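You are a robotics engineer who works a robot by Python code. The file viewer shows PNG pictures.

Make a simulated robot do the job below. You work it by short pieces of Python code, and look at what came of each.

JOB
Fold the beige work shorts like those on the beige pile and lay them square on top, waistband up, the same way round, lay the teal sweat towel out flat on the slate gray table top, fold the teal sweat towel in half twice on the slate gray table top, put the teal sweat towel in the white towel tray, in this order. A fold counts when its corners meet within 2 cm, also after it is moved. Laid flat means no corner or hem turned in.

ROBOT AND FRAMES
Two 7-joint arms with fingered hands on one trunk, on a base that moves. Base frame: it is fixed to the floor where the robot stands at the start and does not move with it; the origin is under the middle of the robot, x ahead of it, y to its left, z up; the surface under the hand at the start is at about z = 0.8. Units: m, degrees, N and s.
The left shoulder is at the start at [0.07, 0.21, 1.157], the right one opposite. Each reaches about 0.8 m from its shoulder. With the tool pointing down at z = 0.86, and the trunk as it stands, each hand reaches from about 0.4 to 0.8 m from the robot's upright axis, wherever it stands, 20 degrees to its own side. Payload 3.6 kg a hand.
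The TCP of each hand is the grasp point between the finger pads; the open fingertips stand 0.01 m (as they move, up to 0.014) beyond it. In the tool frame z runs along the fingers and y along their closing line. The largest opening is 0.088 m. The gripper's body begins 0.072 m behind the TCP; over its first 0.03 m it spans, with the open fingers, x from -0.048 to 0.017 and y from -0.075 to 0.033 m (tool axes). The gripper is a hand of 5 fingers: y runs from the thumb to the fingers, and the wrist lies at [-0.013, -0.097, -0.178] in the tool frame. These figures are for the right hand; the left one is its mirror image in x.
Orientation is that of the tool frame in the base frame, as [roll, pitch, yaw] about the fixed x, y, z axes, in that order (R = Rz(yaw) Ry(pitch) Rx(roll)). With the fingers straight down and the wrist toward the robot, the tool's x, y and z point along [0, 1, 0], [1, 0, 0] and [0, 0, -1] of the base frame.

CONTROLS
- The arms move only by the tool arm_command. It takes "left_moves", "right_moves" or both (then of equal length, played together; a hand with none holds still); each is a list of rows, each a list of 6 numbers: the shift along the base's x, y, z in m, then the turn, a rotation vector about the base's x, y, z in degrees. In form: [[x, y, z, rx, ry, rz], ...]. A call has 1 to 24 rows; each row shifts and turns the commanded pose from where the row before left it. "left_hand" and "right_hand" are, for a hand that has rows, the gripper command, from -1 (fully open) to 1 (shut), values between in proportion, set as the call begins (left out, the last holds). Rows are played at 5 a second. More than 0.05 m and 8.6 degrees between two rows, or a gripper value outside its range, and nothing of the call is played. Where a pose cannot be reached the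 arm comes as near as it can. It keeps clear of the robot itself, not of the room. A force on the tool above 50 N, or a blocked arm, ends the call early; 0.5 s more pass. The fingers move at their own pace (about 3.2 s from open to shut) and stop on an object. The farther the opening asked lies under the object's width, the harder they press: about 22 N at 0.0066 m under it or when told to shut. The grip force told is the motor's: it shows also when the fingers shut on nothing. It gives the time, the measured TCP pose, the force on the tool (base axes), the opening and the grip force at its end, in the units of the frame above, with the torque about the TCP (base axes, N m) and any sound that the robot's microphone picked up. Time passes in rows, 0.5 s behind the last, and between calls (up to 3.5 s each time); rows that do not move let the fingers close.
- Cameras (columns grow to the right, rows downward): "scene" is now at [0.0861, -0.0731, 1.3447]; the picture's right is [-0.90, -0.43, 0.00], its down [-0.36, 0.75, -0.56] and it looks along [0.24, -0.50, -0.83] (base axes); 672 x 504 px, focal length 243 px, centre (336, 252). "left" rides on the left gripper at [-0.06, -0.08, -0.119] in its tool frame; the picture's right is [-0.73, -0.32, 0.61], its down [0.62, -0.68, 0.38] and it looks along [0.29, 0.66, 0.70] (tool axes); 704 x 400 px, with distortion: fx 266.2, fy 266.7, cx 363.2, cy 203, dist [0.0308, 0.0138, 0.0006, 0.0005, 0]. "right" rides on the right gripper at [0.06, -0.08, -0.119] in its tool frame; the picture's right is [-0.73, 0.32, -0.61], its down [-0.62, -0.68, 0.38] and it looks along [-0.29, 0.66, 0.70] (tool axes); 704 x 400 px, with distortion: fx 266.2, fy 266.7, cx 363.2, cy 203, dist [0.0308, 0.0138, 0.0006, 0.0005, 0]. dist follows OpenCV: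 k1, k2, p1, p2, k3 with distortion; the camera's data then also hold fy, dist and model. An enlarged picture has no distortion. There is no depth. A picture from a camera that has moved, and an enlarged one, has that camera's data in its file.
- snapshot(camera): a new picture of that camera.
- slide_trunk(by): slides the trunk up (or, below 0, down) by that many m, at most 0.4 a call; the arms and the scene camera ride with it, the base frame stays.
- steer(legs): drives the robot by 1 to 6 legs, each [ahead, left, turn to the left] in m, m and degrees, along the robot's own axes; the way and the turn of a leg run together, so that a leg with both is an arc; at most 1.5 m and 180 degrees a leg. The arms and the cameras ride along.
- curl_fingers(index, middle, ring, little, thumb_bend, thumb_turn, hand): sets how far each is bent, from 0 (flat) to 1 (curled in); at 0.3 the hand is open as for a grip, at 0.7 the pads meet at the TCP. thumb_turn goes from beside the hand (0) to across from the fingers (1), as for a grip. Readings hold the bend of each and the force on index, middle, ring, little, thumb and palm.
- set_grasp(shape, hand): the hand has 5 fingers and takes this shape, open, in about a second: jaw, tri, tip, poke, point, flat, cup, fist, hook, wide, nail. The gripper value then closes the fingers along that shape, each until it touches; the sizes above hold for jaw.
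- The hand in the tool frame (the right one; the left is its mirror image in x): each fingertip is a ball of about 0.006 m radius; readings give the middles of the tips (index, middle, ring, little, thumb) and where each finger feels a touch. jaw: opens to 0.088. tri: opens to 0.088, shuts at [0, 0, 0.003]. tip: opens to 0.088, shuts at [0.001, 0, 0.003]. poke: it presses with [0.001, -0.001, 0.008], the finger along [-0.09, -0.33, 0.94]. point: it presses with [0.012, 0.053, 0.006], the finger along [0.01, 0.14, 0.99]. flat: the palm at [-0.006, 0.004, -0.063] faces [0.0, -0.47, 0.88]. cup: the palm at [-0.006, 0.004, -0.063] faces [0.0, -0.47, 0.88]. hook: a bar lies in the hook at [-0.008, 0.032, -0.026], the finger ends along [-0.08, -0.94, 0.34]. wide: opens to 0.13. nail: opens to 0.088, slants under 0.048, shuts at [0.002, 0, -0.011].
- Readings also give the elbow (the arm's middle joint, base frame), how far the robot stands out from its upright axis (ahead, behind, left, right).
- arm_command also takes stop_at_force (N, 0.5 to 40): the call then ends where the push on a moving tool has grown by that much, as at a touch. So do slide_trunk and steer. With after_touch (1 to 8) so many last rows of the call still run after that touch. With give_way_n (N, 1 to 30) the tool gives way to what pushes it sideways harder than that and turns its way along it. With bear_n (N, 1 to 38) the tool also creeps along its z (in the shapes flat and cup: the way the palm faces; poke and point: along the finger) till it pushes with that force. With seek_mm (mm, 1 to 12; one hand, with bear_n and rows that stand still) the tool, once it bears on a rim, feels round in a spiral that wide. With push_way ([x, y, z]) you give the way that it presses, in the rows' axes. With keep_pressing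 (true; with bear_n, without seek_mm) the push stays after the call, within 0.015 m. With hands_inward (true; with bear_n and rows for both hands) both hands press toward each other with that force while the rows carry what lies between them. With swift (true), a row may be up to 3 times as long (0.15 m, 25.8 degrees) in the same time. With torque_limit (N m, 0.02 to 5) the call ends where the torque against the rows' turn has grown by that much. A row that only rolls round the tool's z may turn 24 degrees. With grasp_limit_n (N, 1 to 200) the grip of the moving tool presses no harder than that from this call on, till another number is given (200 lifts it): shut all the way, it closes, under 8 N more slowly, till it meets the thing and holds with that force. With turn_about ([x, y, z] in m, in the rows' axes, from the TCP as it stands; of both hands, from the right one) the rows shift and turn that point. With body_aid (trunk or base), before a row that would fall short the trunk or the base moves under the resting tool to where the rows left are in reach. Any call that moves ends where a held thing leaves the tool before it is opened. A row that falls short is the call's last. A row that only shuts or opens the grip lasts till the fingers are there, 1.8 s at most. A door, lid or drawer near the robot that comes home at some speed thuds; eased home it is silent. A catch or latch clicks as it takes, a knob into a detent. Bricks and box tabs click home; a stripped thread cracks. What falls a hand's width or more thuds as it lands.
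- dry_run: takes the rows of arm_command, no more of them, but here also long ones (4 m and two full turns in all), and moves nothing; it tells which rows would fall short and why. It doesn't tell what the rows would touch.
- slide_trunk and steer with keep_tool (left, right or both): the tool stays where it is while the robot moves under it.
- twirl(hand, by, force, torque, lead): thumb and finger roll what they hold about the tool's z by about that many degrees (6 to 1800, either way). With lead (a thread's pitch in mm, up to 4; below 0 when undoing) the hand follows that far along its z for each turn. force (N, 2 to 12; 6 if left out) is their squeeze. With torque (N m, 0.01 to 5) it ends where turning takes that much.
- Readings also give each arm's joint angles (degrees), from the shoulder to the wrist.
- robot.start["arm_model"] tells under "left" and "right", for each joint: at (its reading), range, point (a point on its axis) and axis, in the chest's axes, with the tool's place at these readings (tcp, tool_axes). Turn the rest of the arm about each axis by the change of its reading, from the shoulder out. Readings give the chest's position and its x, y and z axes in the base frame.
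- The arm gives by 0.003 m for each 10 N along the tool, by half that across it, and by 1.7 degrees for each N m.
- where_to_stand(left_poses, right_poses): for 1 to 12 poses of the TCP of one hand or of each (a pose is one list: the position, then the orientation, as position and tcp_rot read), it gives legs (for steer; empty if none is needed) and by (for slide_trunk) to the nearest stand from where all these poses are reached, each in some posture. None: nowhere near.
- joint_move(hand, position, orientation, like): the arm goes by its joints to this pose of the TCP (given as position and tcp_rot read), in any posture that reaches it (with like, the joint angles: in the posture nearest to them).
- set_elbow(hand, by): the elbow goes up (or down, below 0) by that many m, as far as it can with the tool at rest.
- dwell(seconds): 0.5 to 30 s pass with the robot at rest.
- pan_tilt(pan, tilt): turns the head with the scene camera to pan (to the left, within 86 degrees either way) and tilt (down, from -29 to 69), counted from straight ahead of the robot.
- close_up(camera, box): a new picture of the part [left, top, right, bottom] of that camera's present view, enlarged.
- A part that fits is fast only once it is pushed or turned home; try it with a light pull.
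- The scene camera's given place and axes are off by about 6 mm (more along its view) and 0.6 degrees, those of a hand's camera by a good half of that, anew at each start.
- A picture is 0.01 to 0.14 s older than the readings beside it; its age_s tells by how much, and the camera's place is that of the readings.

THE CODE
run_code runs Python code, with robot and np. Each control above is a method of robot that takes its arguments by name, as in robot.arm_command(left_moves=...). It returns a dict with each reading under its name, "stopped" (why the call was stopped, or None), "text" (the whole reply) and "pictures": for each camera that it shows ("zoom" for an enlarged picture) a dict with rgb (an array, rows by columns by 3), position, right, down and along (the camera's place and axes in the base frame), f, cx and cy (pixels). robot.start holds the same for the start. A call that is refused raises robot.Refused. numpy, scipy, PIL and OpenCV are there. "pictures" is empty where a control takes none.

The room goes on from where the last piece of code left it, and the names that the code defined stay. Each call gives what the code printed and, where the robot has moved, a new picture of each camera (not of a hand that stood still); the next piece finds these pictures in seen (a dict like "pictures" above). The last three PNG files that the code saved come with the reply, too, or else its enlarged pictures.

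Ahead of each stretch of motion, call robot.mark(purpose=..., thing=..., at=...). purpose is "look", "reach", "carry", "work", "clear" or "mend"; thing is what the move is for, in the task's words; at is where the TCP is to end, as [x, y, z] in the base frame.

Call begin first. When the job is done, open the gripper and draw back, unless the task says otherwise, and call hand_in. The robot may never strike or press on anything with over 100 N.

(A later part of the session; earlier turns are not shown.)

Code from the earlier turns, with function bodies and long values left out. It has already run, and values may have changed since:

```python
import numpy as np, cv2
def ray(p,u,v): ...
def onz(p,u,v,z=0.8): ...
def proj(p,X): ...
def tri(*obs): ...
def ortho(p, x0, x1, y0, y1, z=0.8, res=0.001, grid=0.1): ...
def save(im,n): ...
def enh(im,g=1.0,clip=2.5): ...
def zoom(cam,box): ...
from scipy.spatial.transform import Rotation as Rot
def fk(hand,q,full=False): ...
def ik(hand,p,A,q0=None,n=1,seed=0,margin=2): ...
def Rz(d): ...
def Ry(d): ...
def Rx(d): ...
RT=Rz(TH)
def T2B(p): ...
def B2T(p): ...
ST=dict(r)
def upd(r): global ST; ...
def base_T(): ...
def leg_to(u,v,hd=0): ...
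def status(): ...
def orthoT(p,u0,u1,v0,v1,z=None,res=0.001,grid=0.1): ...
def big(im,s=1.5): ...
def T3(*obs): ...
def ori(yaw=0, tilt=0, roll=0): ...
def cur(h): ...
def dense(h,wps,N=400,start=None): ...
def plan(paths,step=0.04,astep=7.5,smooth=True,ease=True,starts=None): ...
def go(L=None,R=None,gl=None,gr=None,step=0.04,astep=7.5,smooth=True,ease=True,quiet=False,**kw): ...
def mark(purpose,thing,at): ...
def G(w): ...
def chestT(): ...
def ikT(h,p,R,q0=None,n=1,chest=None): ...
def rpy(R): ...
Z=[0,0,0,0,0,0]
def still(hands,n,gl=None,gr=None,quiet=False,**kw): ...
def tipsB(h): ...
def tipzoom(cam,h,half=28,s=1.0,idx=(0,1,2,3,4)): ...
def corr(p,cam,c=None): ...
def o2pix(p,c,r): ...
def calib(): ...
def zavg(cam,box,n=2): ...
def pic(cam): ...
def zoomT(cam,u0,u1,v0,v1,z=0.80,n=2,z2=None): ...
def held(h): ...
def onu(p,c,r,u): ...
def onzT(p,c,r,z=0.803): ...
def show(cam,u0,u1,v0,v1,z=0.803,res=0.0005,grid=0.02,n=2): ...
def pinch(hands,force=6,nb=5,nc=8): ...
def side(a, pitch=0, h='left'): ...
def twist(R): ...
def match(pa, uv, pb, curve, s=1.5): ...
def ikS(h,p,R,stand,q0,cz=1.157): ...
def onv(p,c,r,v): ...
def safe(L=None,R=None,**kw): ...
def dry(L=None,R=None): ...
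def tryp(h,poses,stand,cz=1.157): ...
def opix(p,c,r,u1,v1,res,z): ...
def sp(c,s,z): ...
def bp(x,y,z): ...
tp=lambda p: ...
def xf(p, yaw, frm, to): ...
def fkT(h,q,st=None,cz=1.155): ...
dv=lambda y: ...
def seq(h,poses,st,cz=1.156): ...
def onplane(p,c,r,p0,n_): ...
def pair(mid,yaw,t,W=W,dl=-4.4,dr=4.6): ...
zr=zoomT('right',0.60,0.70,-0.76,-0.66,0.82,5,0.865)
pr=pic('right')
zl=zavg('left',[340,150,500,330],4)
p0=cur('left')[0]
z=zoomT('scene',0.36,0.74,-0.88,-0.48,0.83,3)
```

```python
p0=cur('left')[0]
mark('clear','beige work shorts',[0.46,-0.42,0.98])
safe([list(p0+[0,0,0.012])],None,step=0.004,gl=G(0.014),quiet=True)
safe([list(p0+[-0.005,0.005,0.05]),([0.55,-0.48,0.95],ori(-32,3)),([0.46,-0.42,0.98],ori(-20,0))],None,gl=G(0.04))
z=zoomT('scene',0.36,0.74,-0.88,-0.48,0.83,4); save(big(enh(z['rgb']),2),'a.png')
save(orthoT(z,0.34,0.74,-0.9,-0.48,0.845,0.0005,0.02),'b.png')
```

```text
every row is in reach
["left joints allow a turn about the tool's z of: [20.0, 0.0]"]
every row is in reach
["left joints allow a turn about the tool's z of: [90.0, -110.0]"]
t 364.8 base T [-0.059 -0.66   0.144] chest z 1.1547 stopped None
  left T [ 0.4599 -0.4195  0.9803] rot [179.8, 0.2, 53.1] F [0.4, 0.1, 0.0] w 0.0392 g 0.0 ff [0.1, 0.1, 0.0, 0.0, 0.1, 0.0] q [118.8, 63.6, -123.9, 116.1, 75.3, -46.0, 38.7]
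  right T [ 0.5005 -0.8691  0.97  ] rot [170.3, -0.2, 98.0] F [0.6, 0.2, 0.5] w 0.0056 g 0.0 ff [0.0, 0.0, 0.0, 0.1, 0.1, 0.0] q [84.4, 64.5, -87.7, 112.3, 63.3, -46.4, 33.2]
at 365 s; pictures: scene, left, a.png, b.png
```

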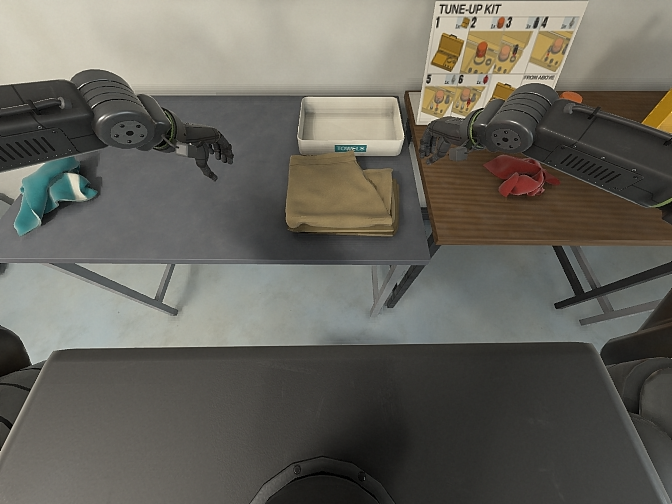

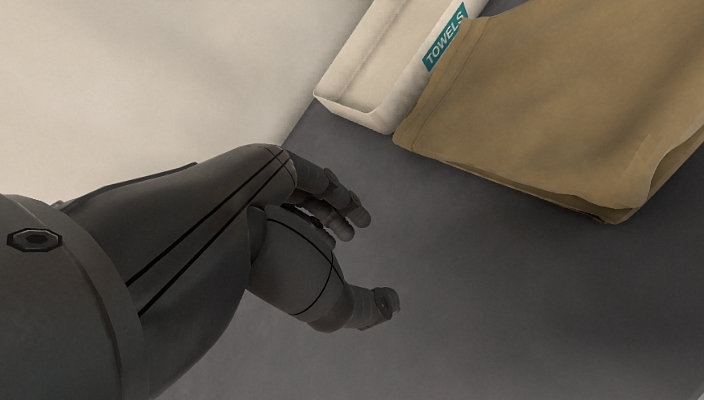

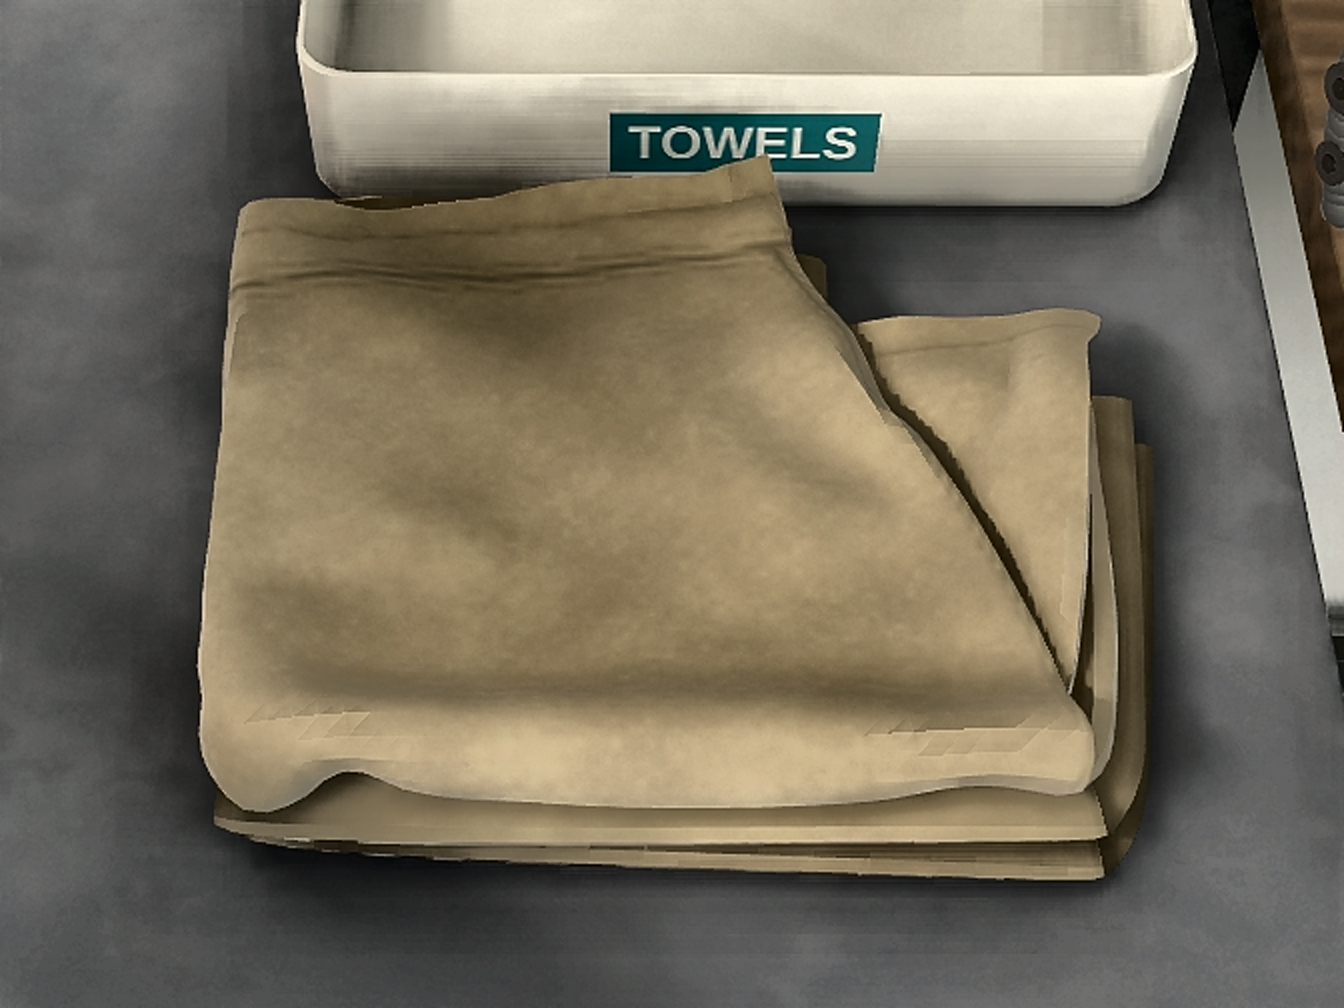

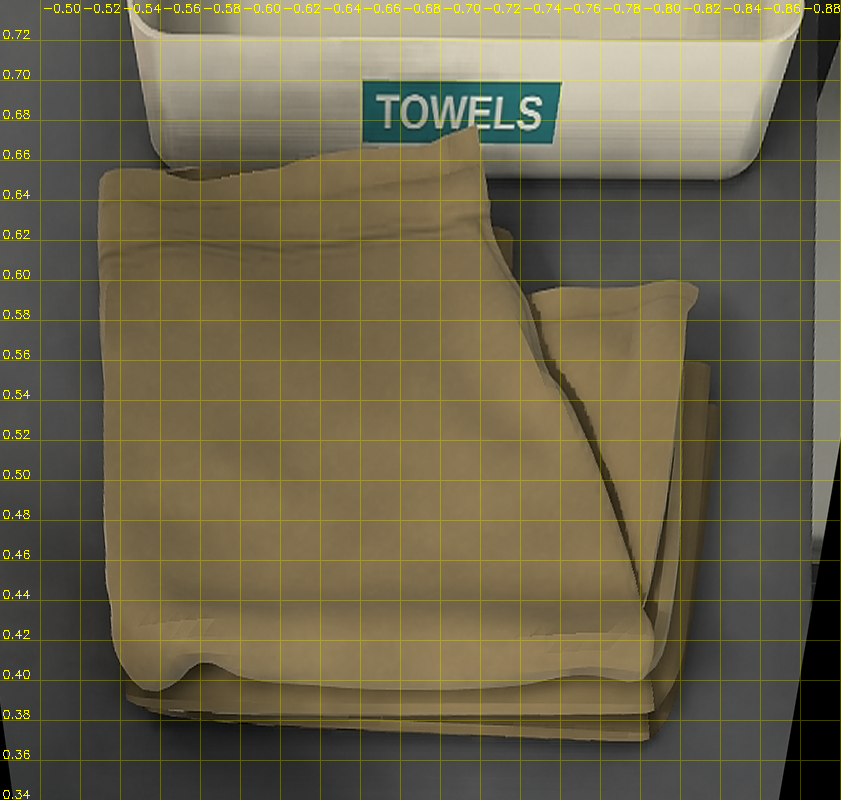

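```python
zl=zavg('left',[380,70,680,240],5); save(big(enh(zl['rgb']),2),'a.png')
zt=zoomT('scene',0.68,0.96,-0.88,-0.52,0.80,3,0.88); save(big(enh(zt['rgb']),2),'b.png')
pl=pic('left'); pr=pic('right')
ztl=zavg('left',[290,0,480,150],3); ztr=zavg('right',[230,30,440,250],3)
save(np.vstack([enh(ztl['rgb']),enh(ztr['rgb'])]),'c.png')
```

```text
at 365 s; pictures: a.png, b.png, c.png
```

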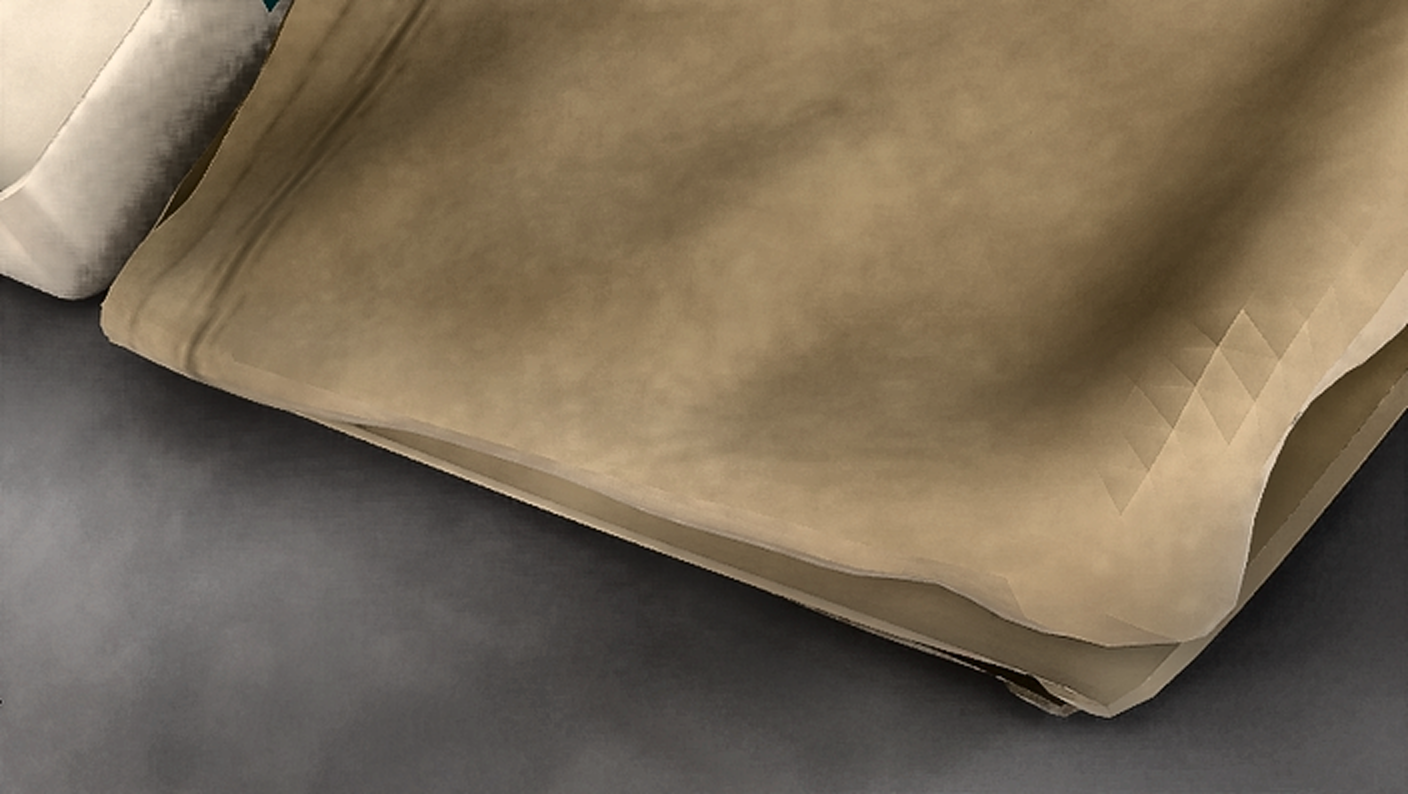

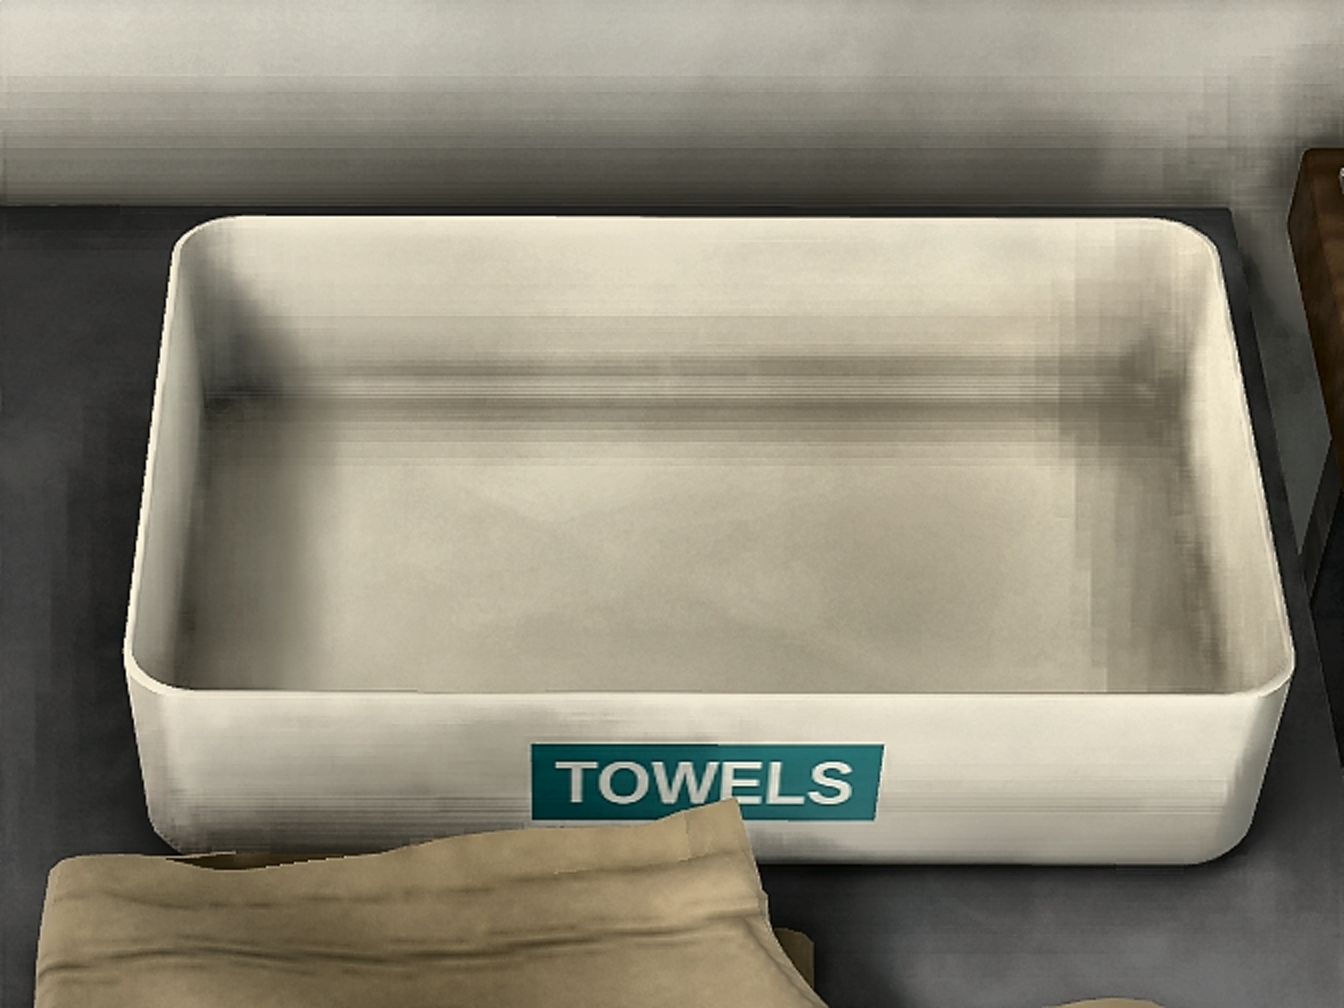

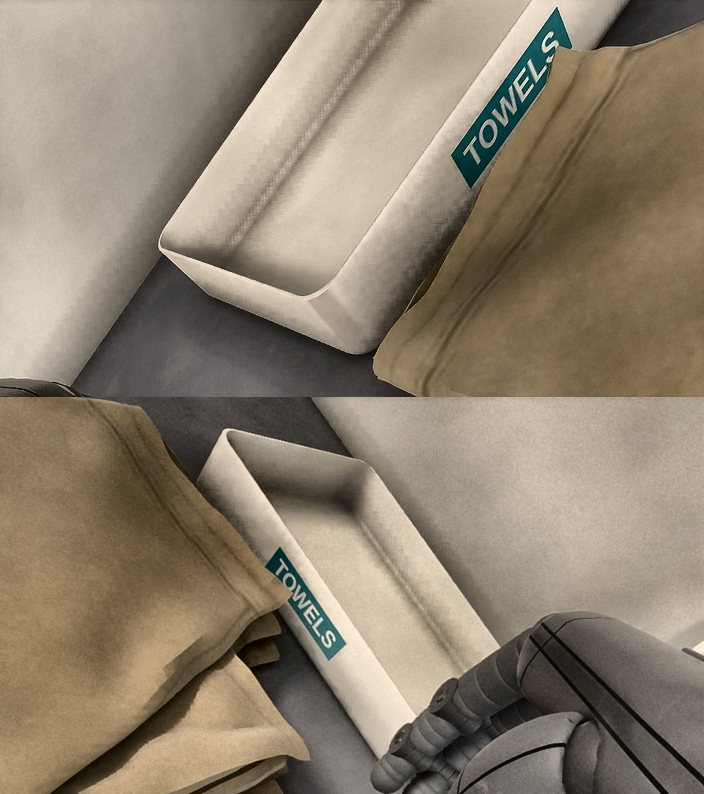

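```python
print('front left rim',T3((zt,140/2,682/2),(ztl,315,299)),T3((zt,140/2,682/2),(ztr,226,431-397)))
print('back left rim',T3((zt,190/2,228/2),(ztl,160,243)),T3((zt,190/2,228/2),(ztr,369,463-397)))
for zz in(0.865,0.87):
    print(zz,[np.round(onzT(zt,c/2,r/2,zz),3) for c,r in[(700,692),(700,216),(128,640),(172,260),(1293,650),(1220,260)]])
print([np.round(onzT(zt,c/2,r/2,0.803),3) for c,r in[(700,400),(700,864),(180,670),(205,410),(1228,680),(1185,410)]])
mark('reach','teal sweat towel',[0.48,0.2,0.98])
r=upd(robot.steer(legs=[leg_to(-0.04,-0.02,0)])); print(r['stopped']); status()
zs=zoomT('scene',0.38,0.74,0.0,0.28,0.80,5,0.87); save(big(enh(zs['rgb']),2),'a.png')
```

```text
front left rim (array([ 0.7145, -0.5514,  0.8541]), array([0., 0.])) (array([ 0.7112, -0.5523,  0.8585]), array([0.0016, 0.0016]))
back left rim (array([ 0.9242, -0.5543,  0.858 ]), array([0.0004, 0.0004])) (array([ 0.9244, -0.5548,  0.8601]), array([0.0016, 0.0016]))
0.865 [array([ 0.695, -0.708,  0.865]), array([ 0.918, -0.715,  0.865]), array([ 0.718, -0.549,  0.865]), array([ 0.896, -0.551,  0.865]), array([ 0.712, -0.873,  0.865]), array([ 0.894, -0.876,  0.865])]
0.87 [array([ 0.689, -0.707,  0.87 ]), array([ 0.91 , -0.715,  0.87 ]), array([ 0.711, -0.551,  0.87 ]), array([ 0.887, -0.552,  0.87 ]), array([ 0.705, -0.871,  0.87 ]), array([ 0.886, -0.874,  0.87 ])]
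[array([ 0.922, -0.719,  0.803]), array([ 0.7  , -0.711,  0.803]), array([ 0.787, -0.552,  0.803]), array([ 0.918, -0.553,  0.803]), array([ 0.781, -0.878,  0.803]), array([ 0.916, -0.881,  0.803])]
None
t 368.8 base T [-0.039 -0.022  0.044] chest z 1.1547 stopped None
  left T [0.4775 0.2119 0.9802] rot [179.9, 0.2, 52.7] F [0.1, -0.1, 0.3] w 0.0392 g 0.1 ff [0.0, 0.0, 0.0, 0.0, 0.0, 0.0] q [118.8, 63.5, -123.9, 116.0, 75.4, -46.1, 38.5]
  right T [ 0.5149 -0.2379  0.9708] rot [170.3, -0.2, 97.7] F [0.5, 0.4, 0.3] w 0.0056 g 0.0 ff [0.0, 0.0, 0.0, 0.1, 0.1, 0.0] q [84.4, 64.7, -87.7, 112.5, 63.3, -46.5, 33.3]
at 369 s; pictures: scene, right, left, a.png
```

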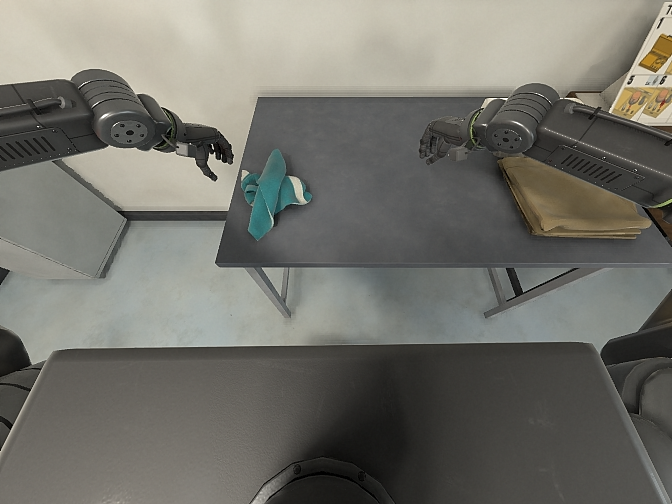

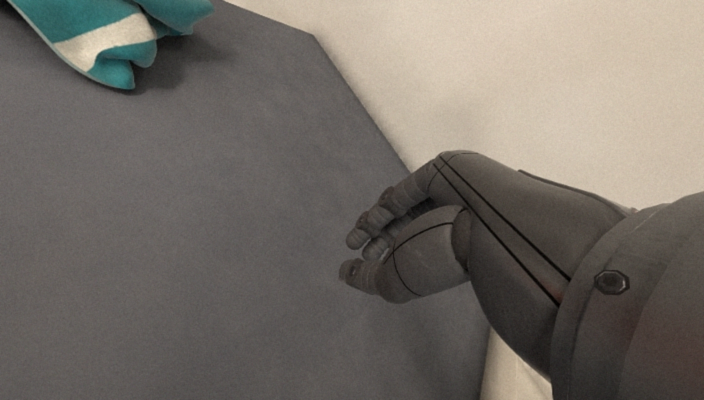

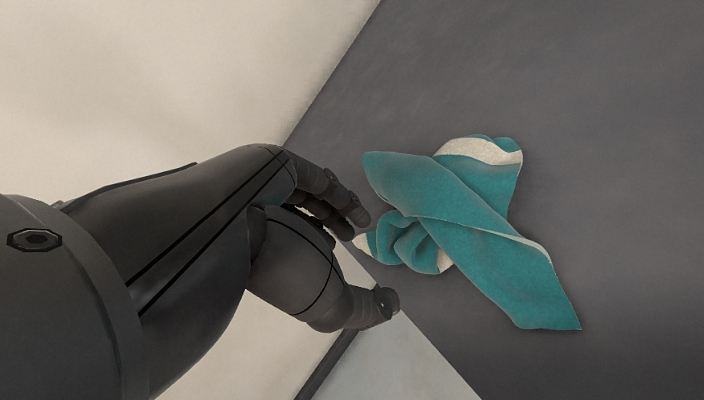

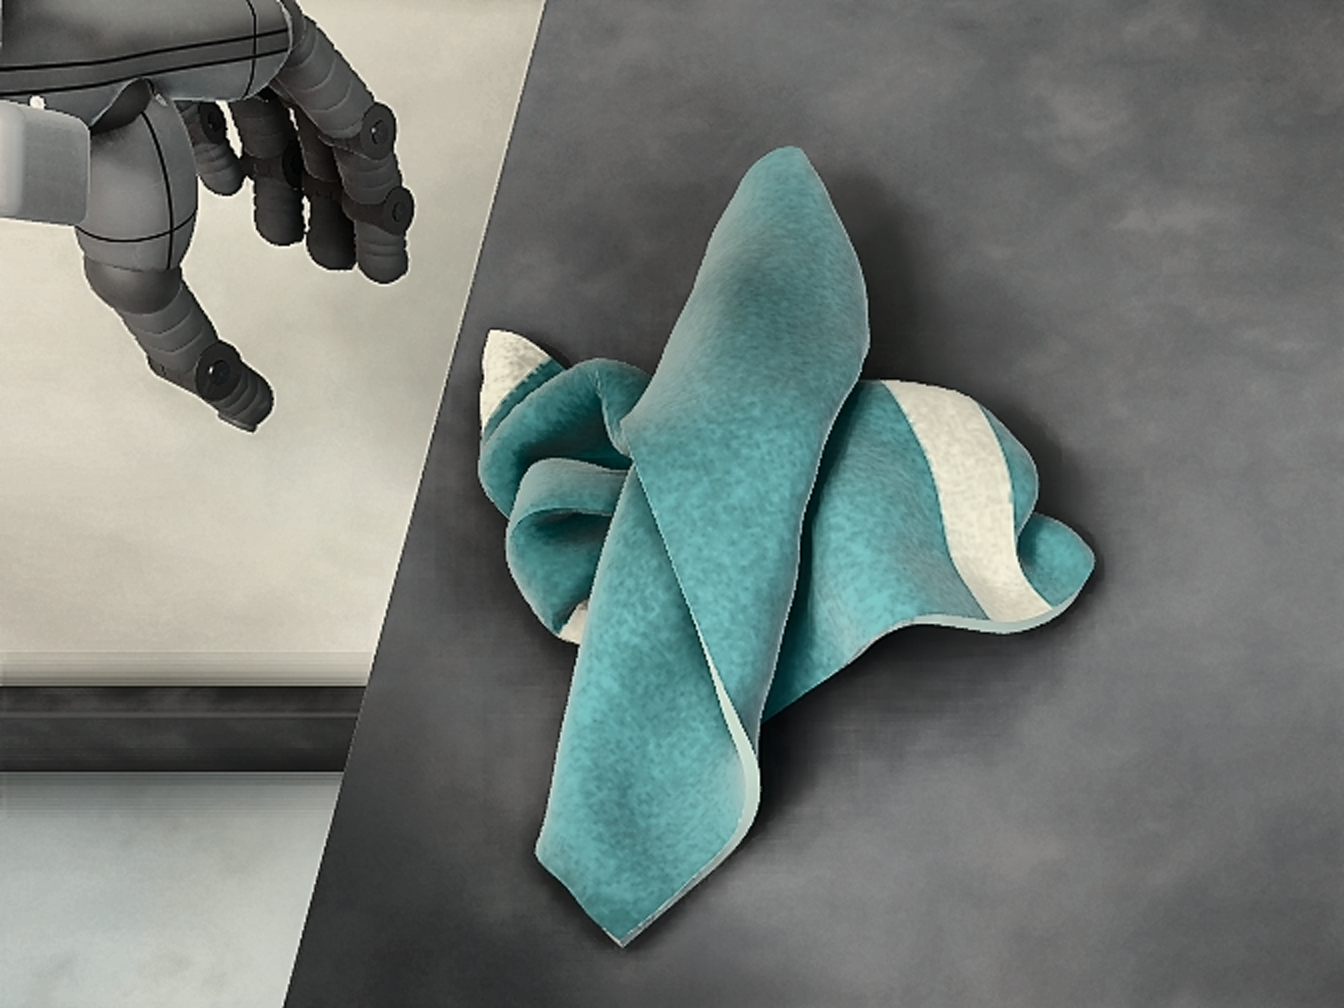

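```python
zl=zavg('left',[345,120,600,345],5); save(big(enh(zl['rgb']),2),'a.png')
zl2=zavg('left',[350,140,470,280],5); save(big(enh(zl2['rgb']),2),'b.png')
zr=zavg('right',[0,0,230,110],5); save(big(enh(zr['rgb']),2),'c.png')
```

```text
at 369 s; pictures: a.png, b.png, c.png
```

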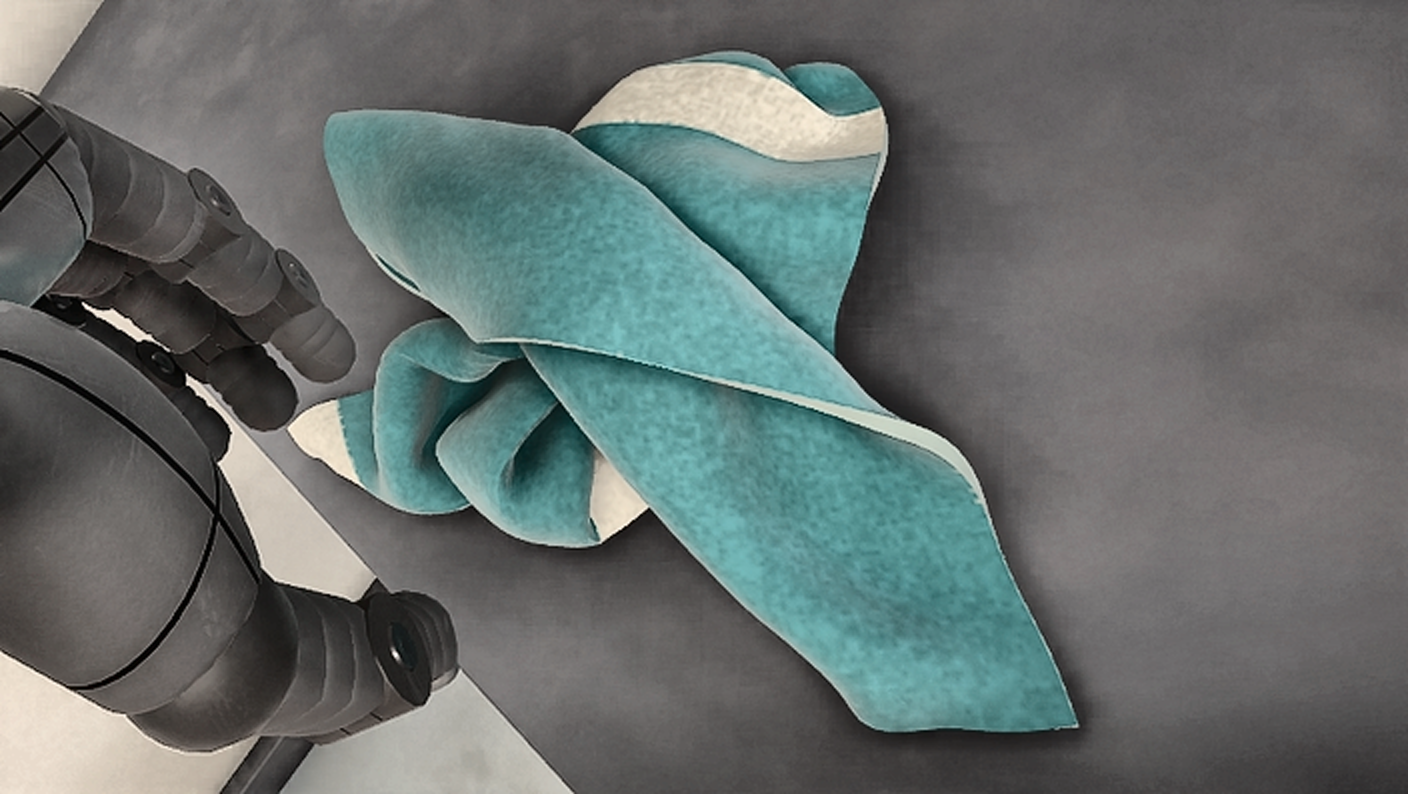

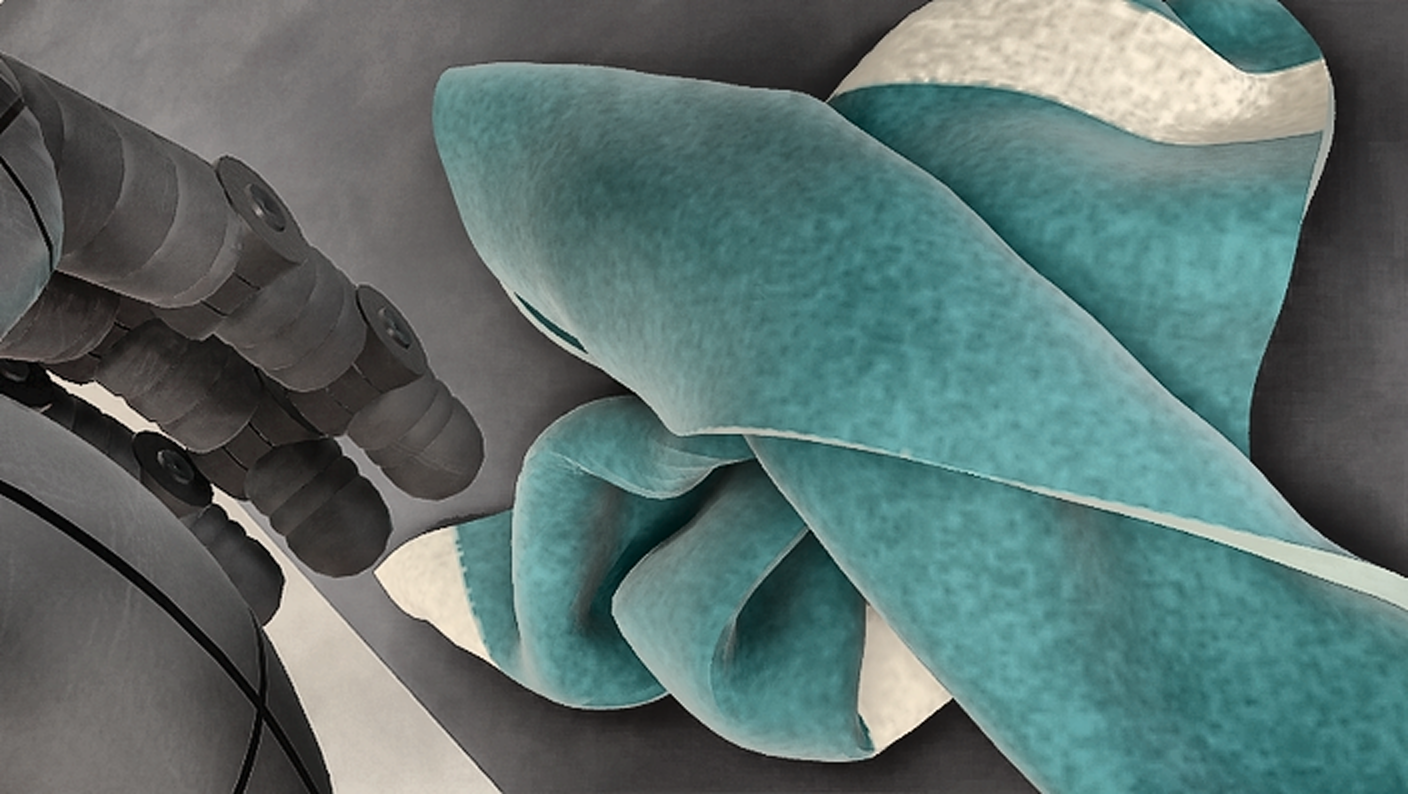

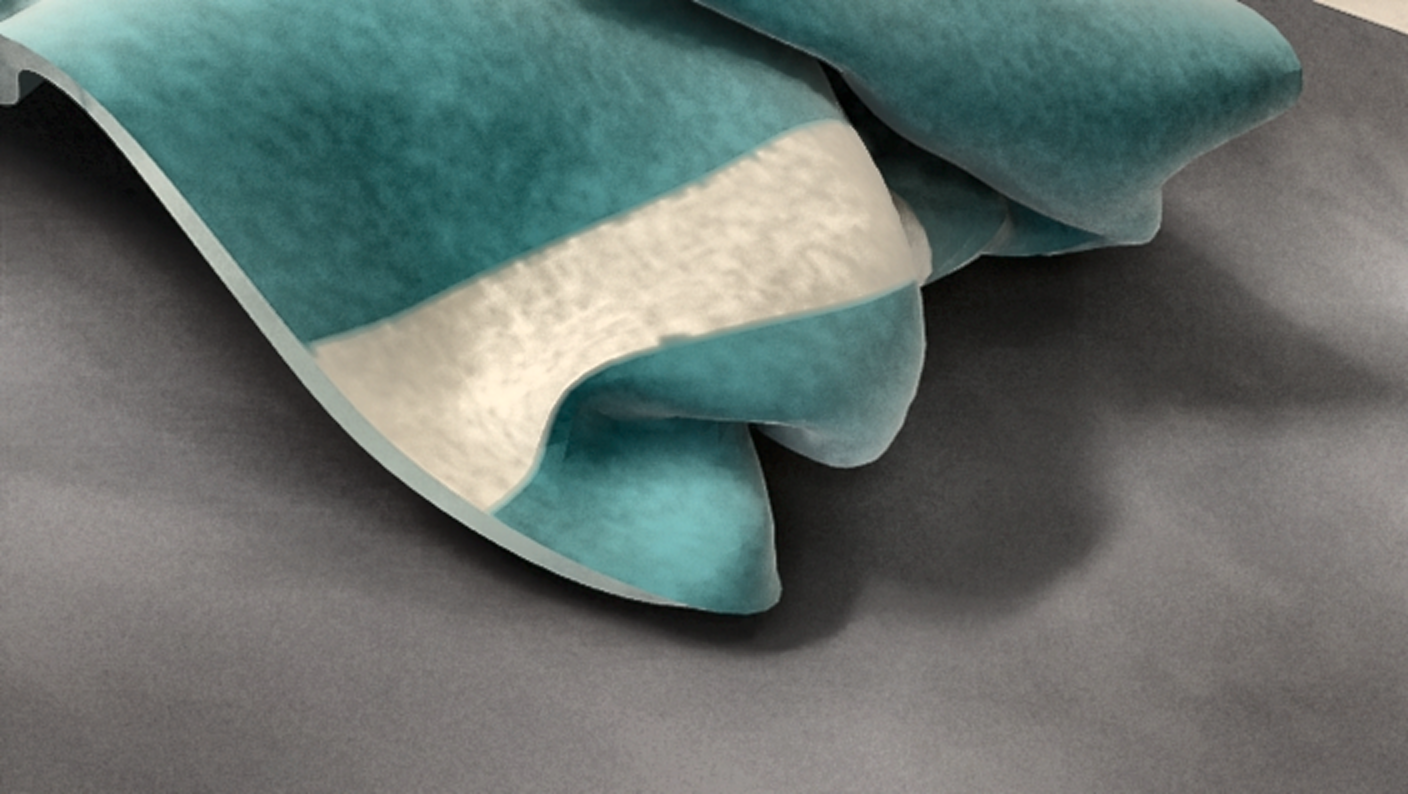

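```python
A_=T3((zs,622/2,946/2),(zl,1078/2,726/2)); print('A',A_)
print('bend',T3((zs,757/2,800/2),(zl,972/2,472/2)))
print('B',T3((zs,622/2,428/2),(zl2,683/2,433/2)))
print('cross',T3((zs,638/2,470/2),(zl2,750/2,433/2)))
print('A2',T3((zs,538/2,855/2),(zl,872/2,726/2)))
print('far tip',T3((zs,792/2,148/2),(zl2,440/2,75/2)))
print('white tip',T3((zs,490/2,331/2),(zl2,375/2,570/2)))
zb=zavg('scene',[246,165,276,195],8); save(big(enh(zb['rgb']),2),'a.png')
zb2=zavg('left',[372,175,432,235],8); save(big(enh(zb2['rgb']),2),'b.png')
save(orthoT(zs,0.38,0.74,0.0,0.28,0.82,0.0004,0.02),'c.png')
```

```text
A (array([0.4008, 0.1745, 0.8011]), array([0.0008, 0.0008]))
bend (array([0.445 , 0.1358, 0.8131]), array([0.0011, 0.0011]))
B (array([0.5608, 0.1803, 0.855 ]), array([0.0015, 0.0015]))
cross (array([0.5483, 0.1738, 0.8518]), array([0.0032, 0.0032]))
A2 (array([0.4315, 0.2035, 0.8047]), array([0.0007, 0.0007]))
far tip (array([0.6849, 0.1393, 0.8579]), array([0.0009, 0.0009]))
white tip (array([0.6566, 0.2554, 0.804 ]), array([0.0008, 0.0008]))
at 369 s; pictures: a.png, b.png, c.png
```

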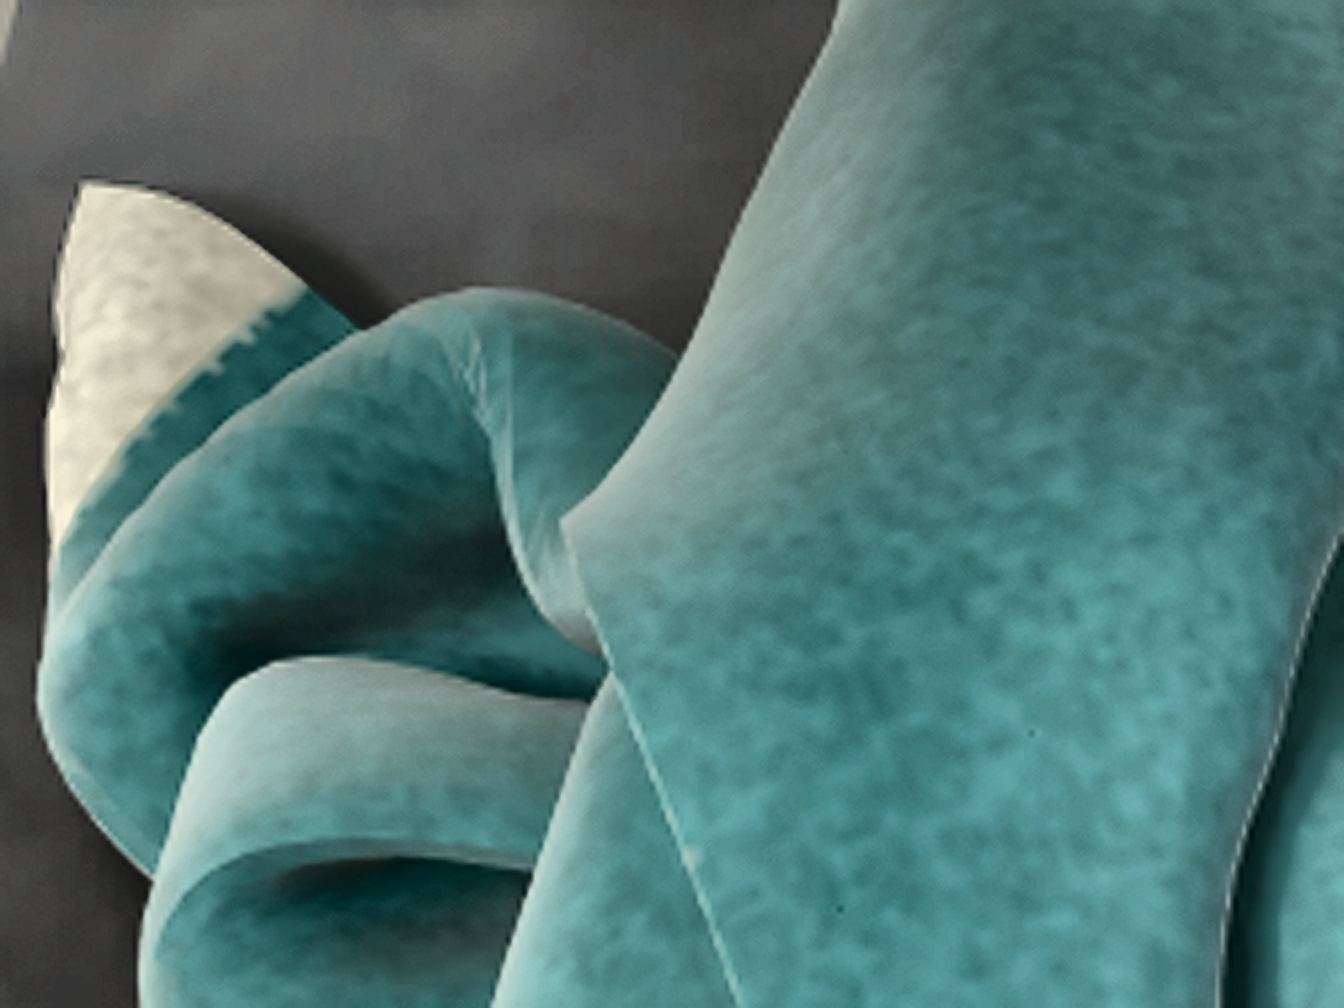

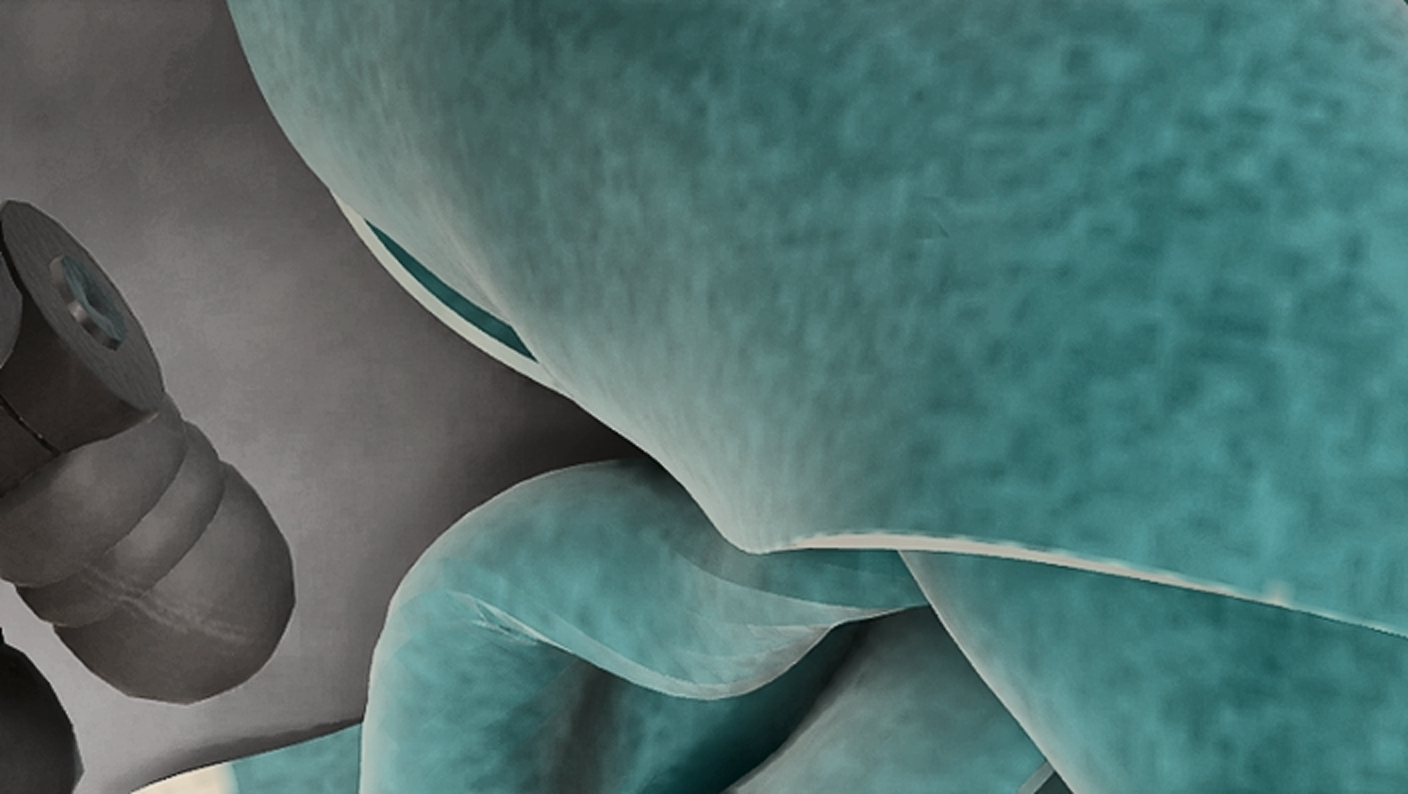

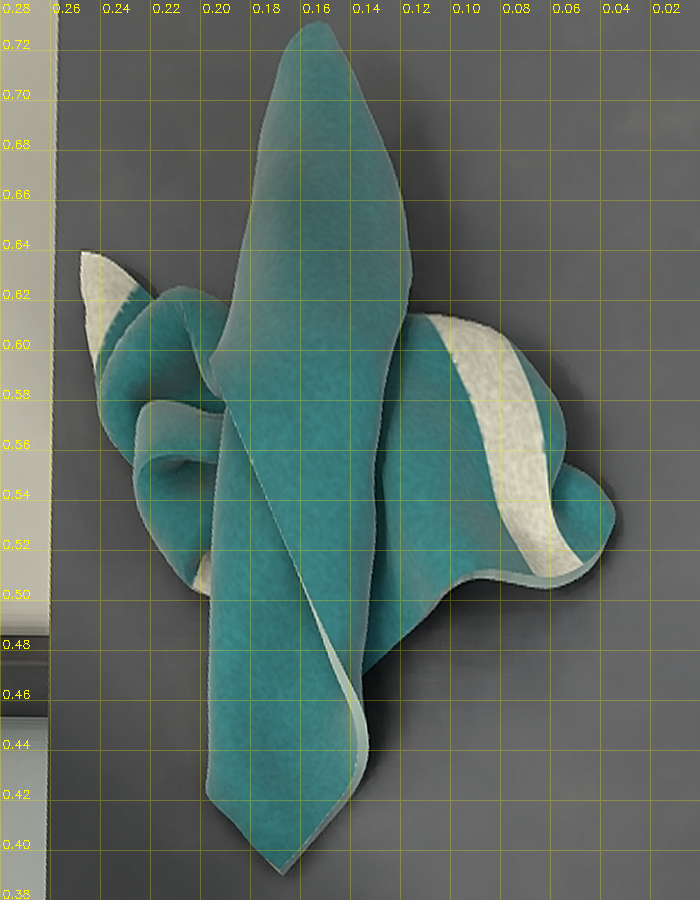

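```python
Ac=np.array([0.4008,0.1745,0]); yw=-12
gA=Ac+0.011*dv(yw)+[0,-0.003,0.818]
mark('reach','teal sweat towel',list(gA))
safe([(list(gA+[0.01,0.01,0.07]),ori(yw,6)),(list(gA+[0,0,0.025]),ori(yw,6)),list(gA)],None,gl=G(0.036),step=0.03)
still('l',5,bear_n=7)
print(np.round(tipsB('left')@RT,4))
zl=zavg('left',[280,150,520,360],2); save(big(enh(zl['rgb']),2),'a.png')
```

```text
every row is in reach
["left joints allow a turn about the tool's z of: [40.0, -90.0]"]
t 371.6 base T [-0.039 -0.022  0.044] chest z 1.1545 stopped None
  left T [0.4129 0.1687 0.8179] rot [174.2, -0.2, 61.1] F [0.3, 0.0, 0.7] w 0.037 g 0.1 ff [0.1, 0.0, 0.1, 0.0, 0.0, 0.1] q [86.4, 60.1, -122.7, 126.7, 15.4, -51.5, 89.1]
  right T [ 0.5149 -0.2385  0.9705] rot [170.3, -0.2, 97.7] F [0.4, 0.6, 0.1] w 0.0056 g 0.0 ff [0.1, 0.0, 0.0, 0.0, 0.1, 0.1] q [84.4, 64.6, -87.7, 112.5, 63.3, -46.5, 33.2]
["left joints allow a turn about the tool's z of: [40.0, -90.0]"]
t 372.9 base T [-0.039 -0.022  0.044] chest z 1.1547 stopped None
  left T [0.4132 0.1681 0.8123] rot [174.2, -0.2, 61.1] F [-0.4, 1.1, 8.7] w 0.0374 g 0.0 ff [0.0, 0.0, 0.0, 0.0, 8.0, 0.0] q [85.3, 59.5, -122.4, 125.7, 14.6, -51.1, 89.5]
  right T [ 0.5142 -0.2387  0.9709] rot [170.2, -0.2, 97.7] F [0.6, 0.3, 0.3] w 0.0056 g 0.1 ff [0.0, 0.0, 0.0, 0.0, 0.0, 0.0] q [84.4, 64.6, -87.7, 112.4, 63.3, -46.4, 33.2]
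[[0.4366 0.1586 0.8117]
 [0.4376 0.1721 0.8117]
 [0.442  0.1851 0.8154]
 [0.4459 0.1983 0.8246]
 [0.3897 0.1744 0.8075]]
at 373 s; pictures: scene, left, a.png
```

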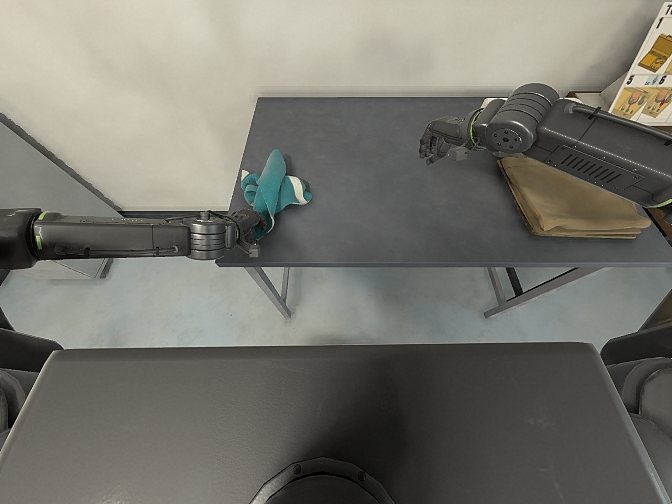

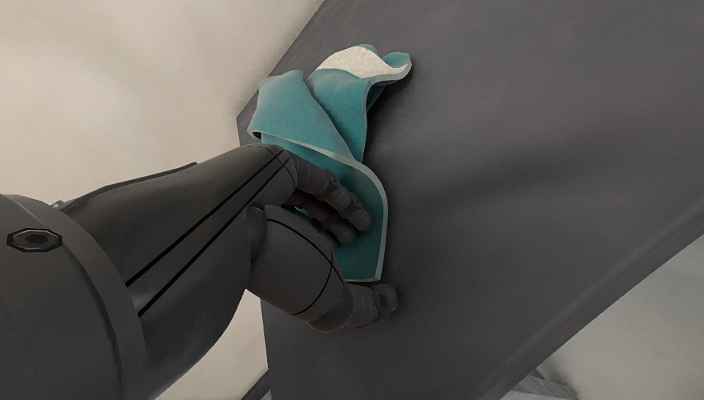

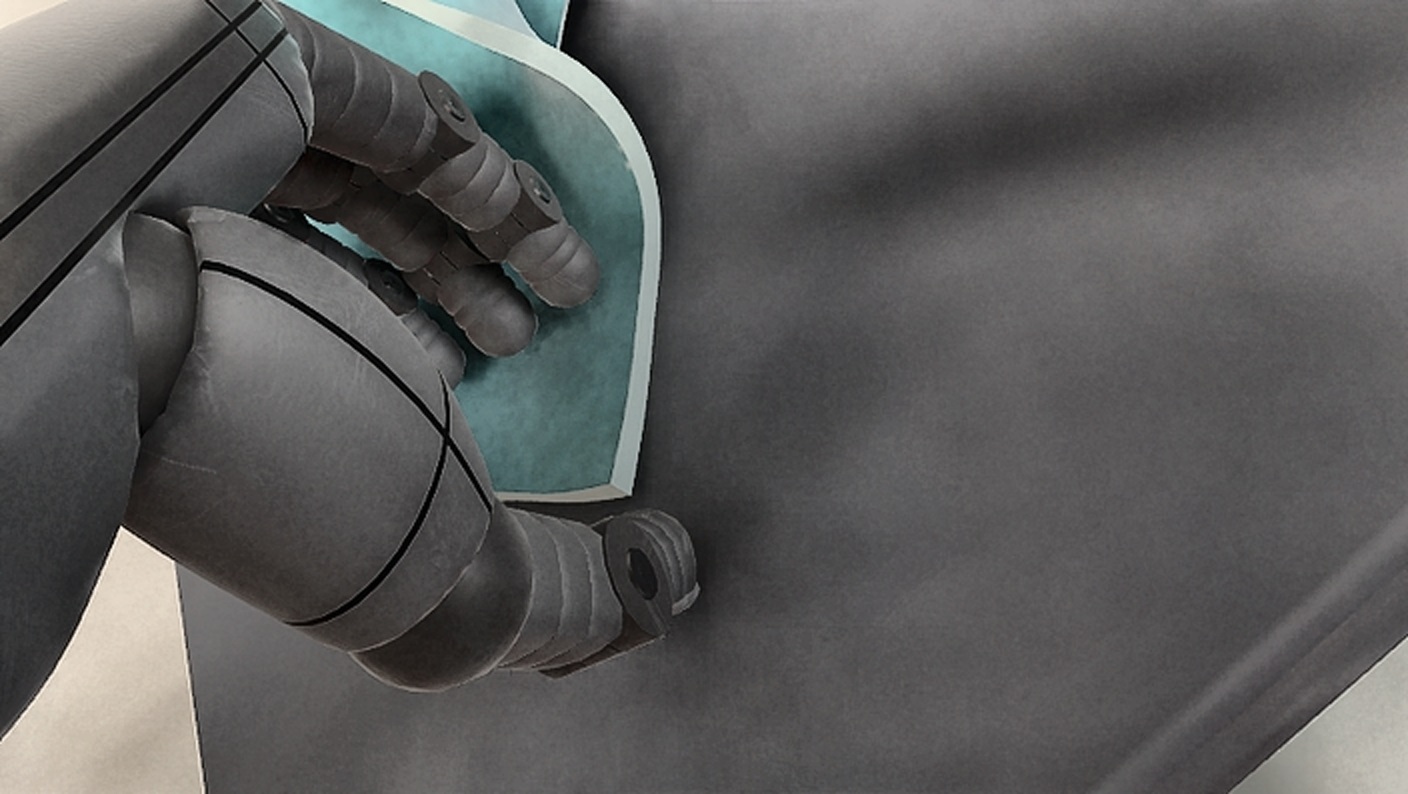

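```python
def pinch2(hands,dt=-2,force=6.5,n=9):
    kw={}
    for h in hands:
        H={'l':'left','r':'right'}[h]; R=cur(H)[1]; ax=RT@R[:,0]
        row=[0,0,0]+list(-ax*dt)   # about the tool x axis: +dt raises the tilt
        kw[H+'_moves']=[row]+[Z]*n; kw[H+'_hand']=1
    r=upd(robot.arm_command(**kw,bear_n=force))
    for h in hands:
        H={'l':'left','r':'right'}[h]; print(H,np.round(cur(H)[0],4),ST[H+'_tcp_rot'],ST[H+'_contact_force'],held(H),r['stopped'])
# sign check
R=ori(-12,6); print(np.round(Rot.from_rotvec(np.radians(-R[:,0]*-2)).as_matrix()@R-ori(-12,4),4))
mark('work','teal sweat towel',list(cur('left')[0]))
pinch2('l')
zl=zavg('left',[280,150,520,360],2); save(big(enh(zl['rgb']),2),'a.png')
```

```text
[[ 0. -0.  0.]
 [-0.  0. -0.]
 [-0.  0.  0.]]
left [0.4139 0.1685 0.8122] [175.7, -0.1, 61.1] [0.9, 0.7, 7.2] gap 0.0010/0.0063 grip 22.0 None
at 375 s; pictures: scene, left, a.png
```

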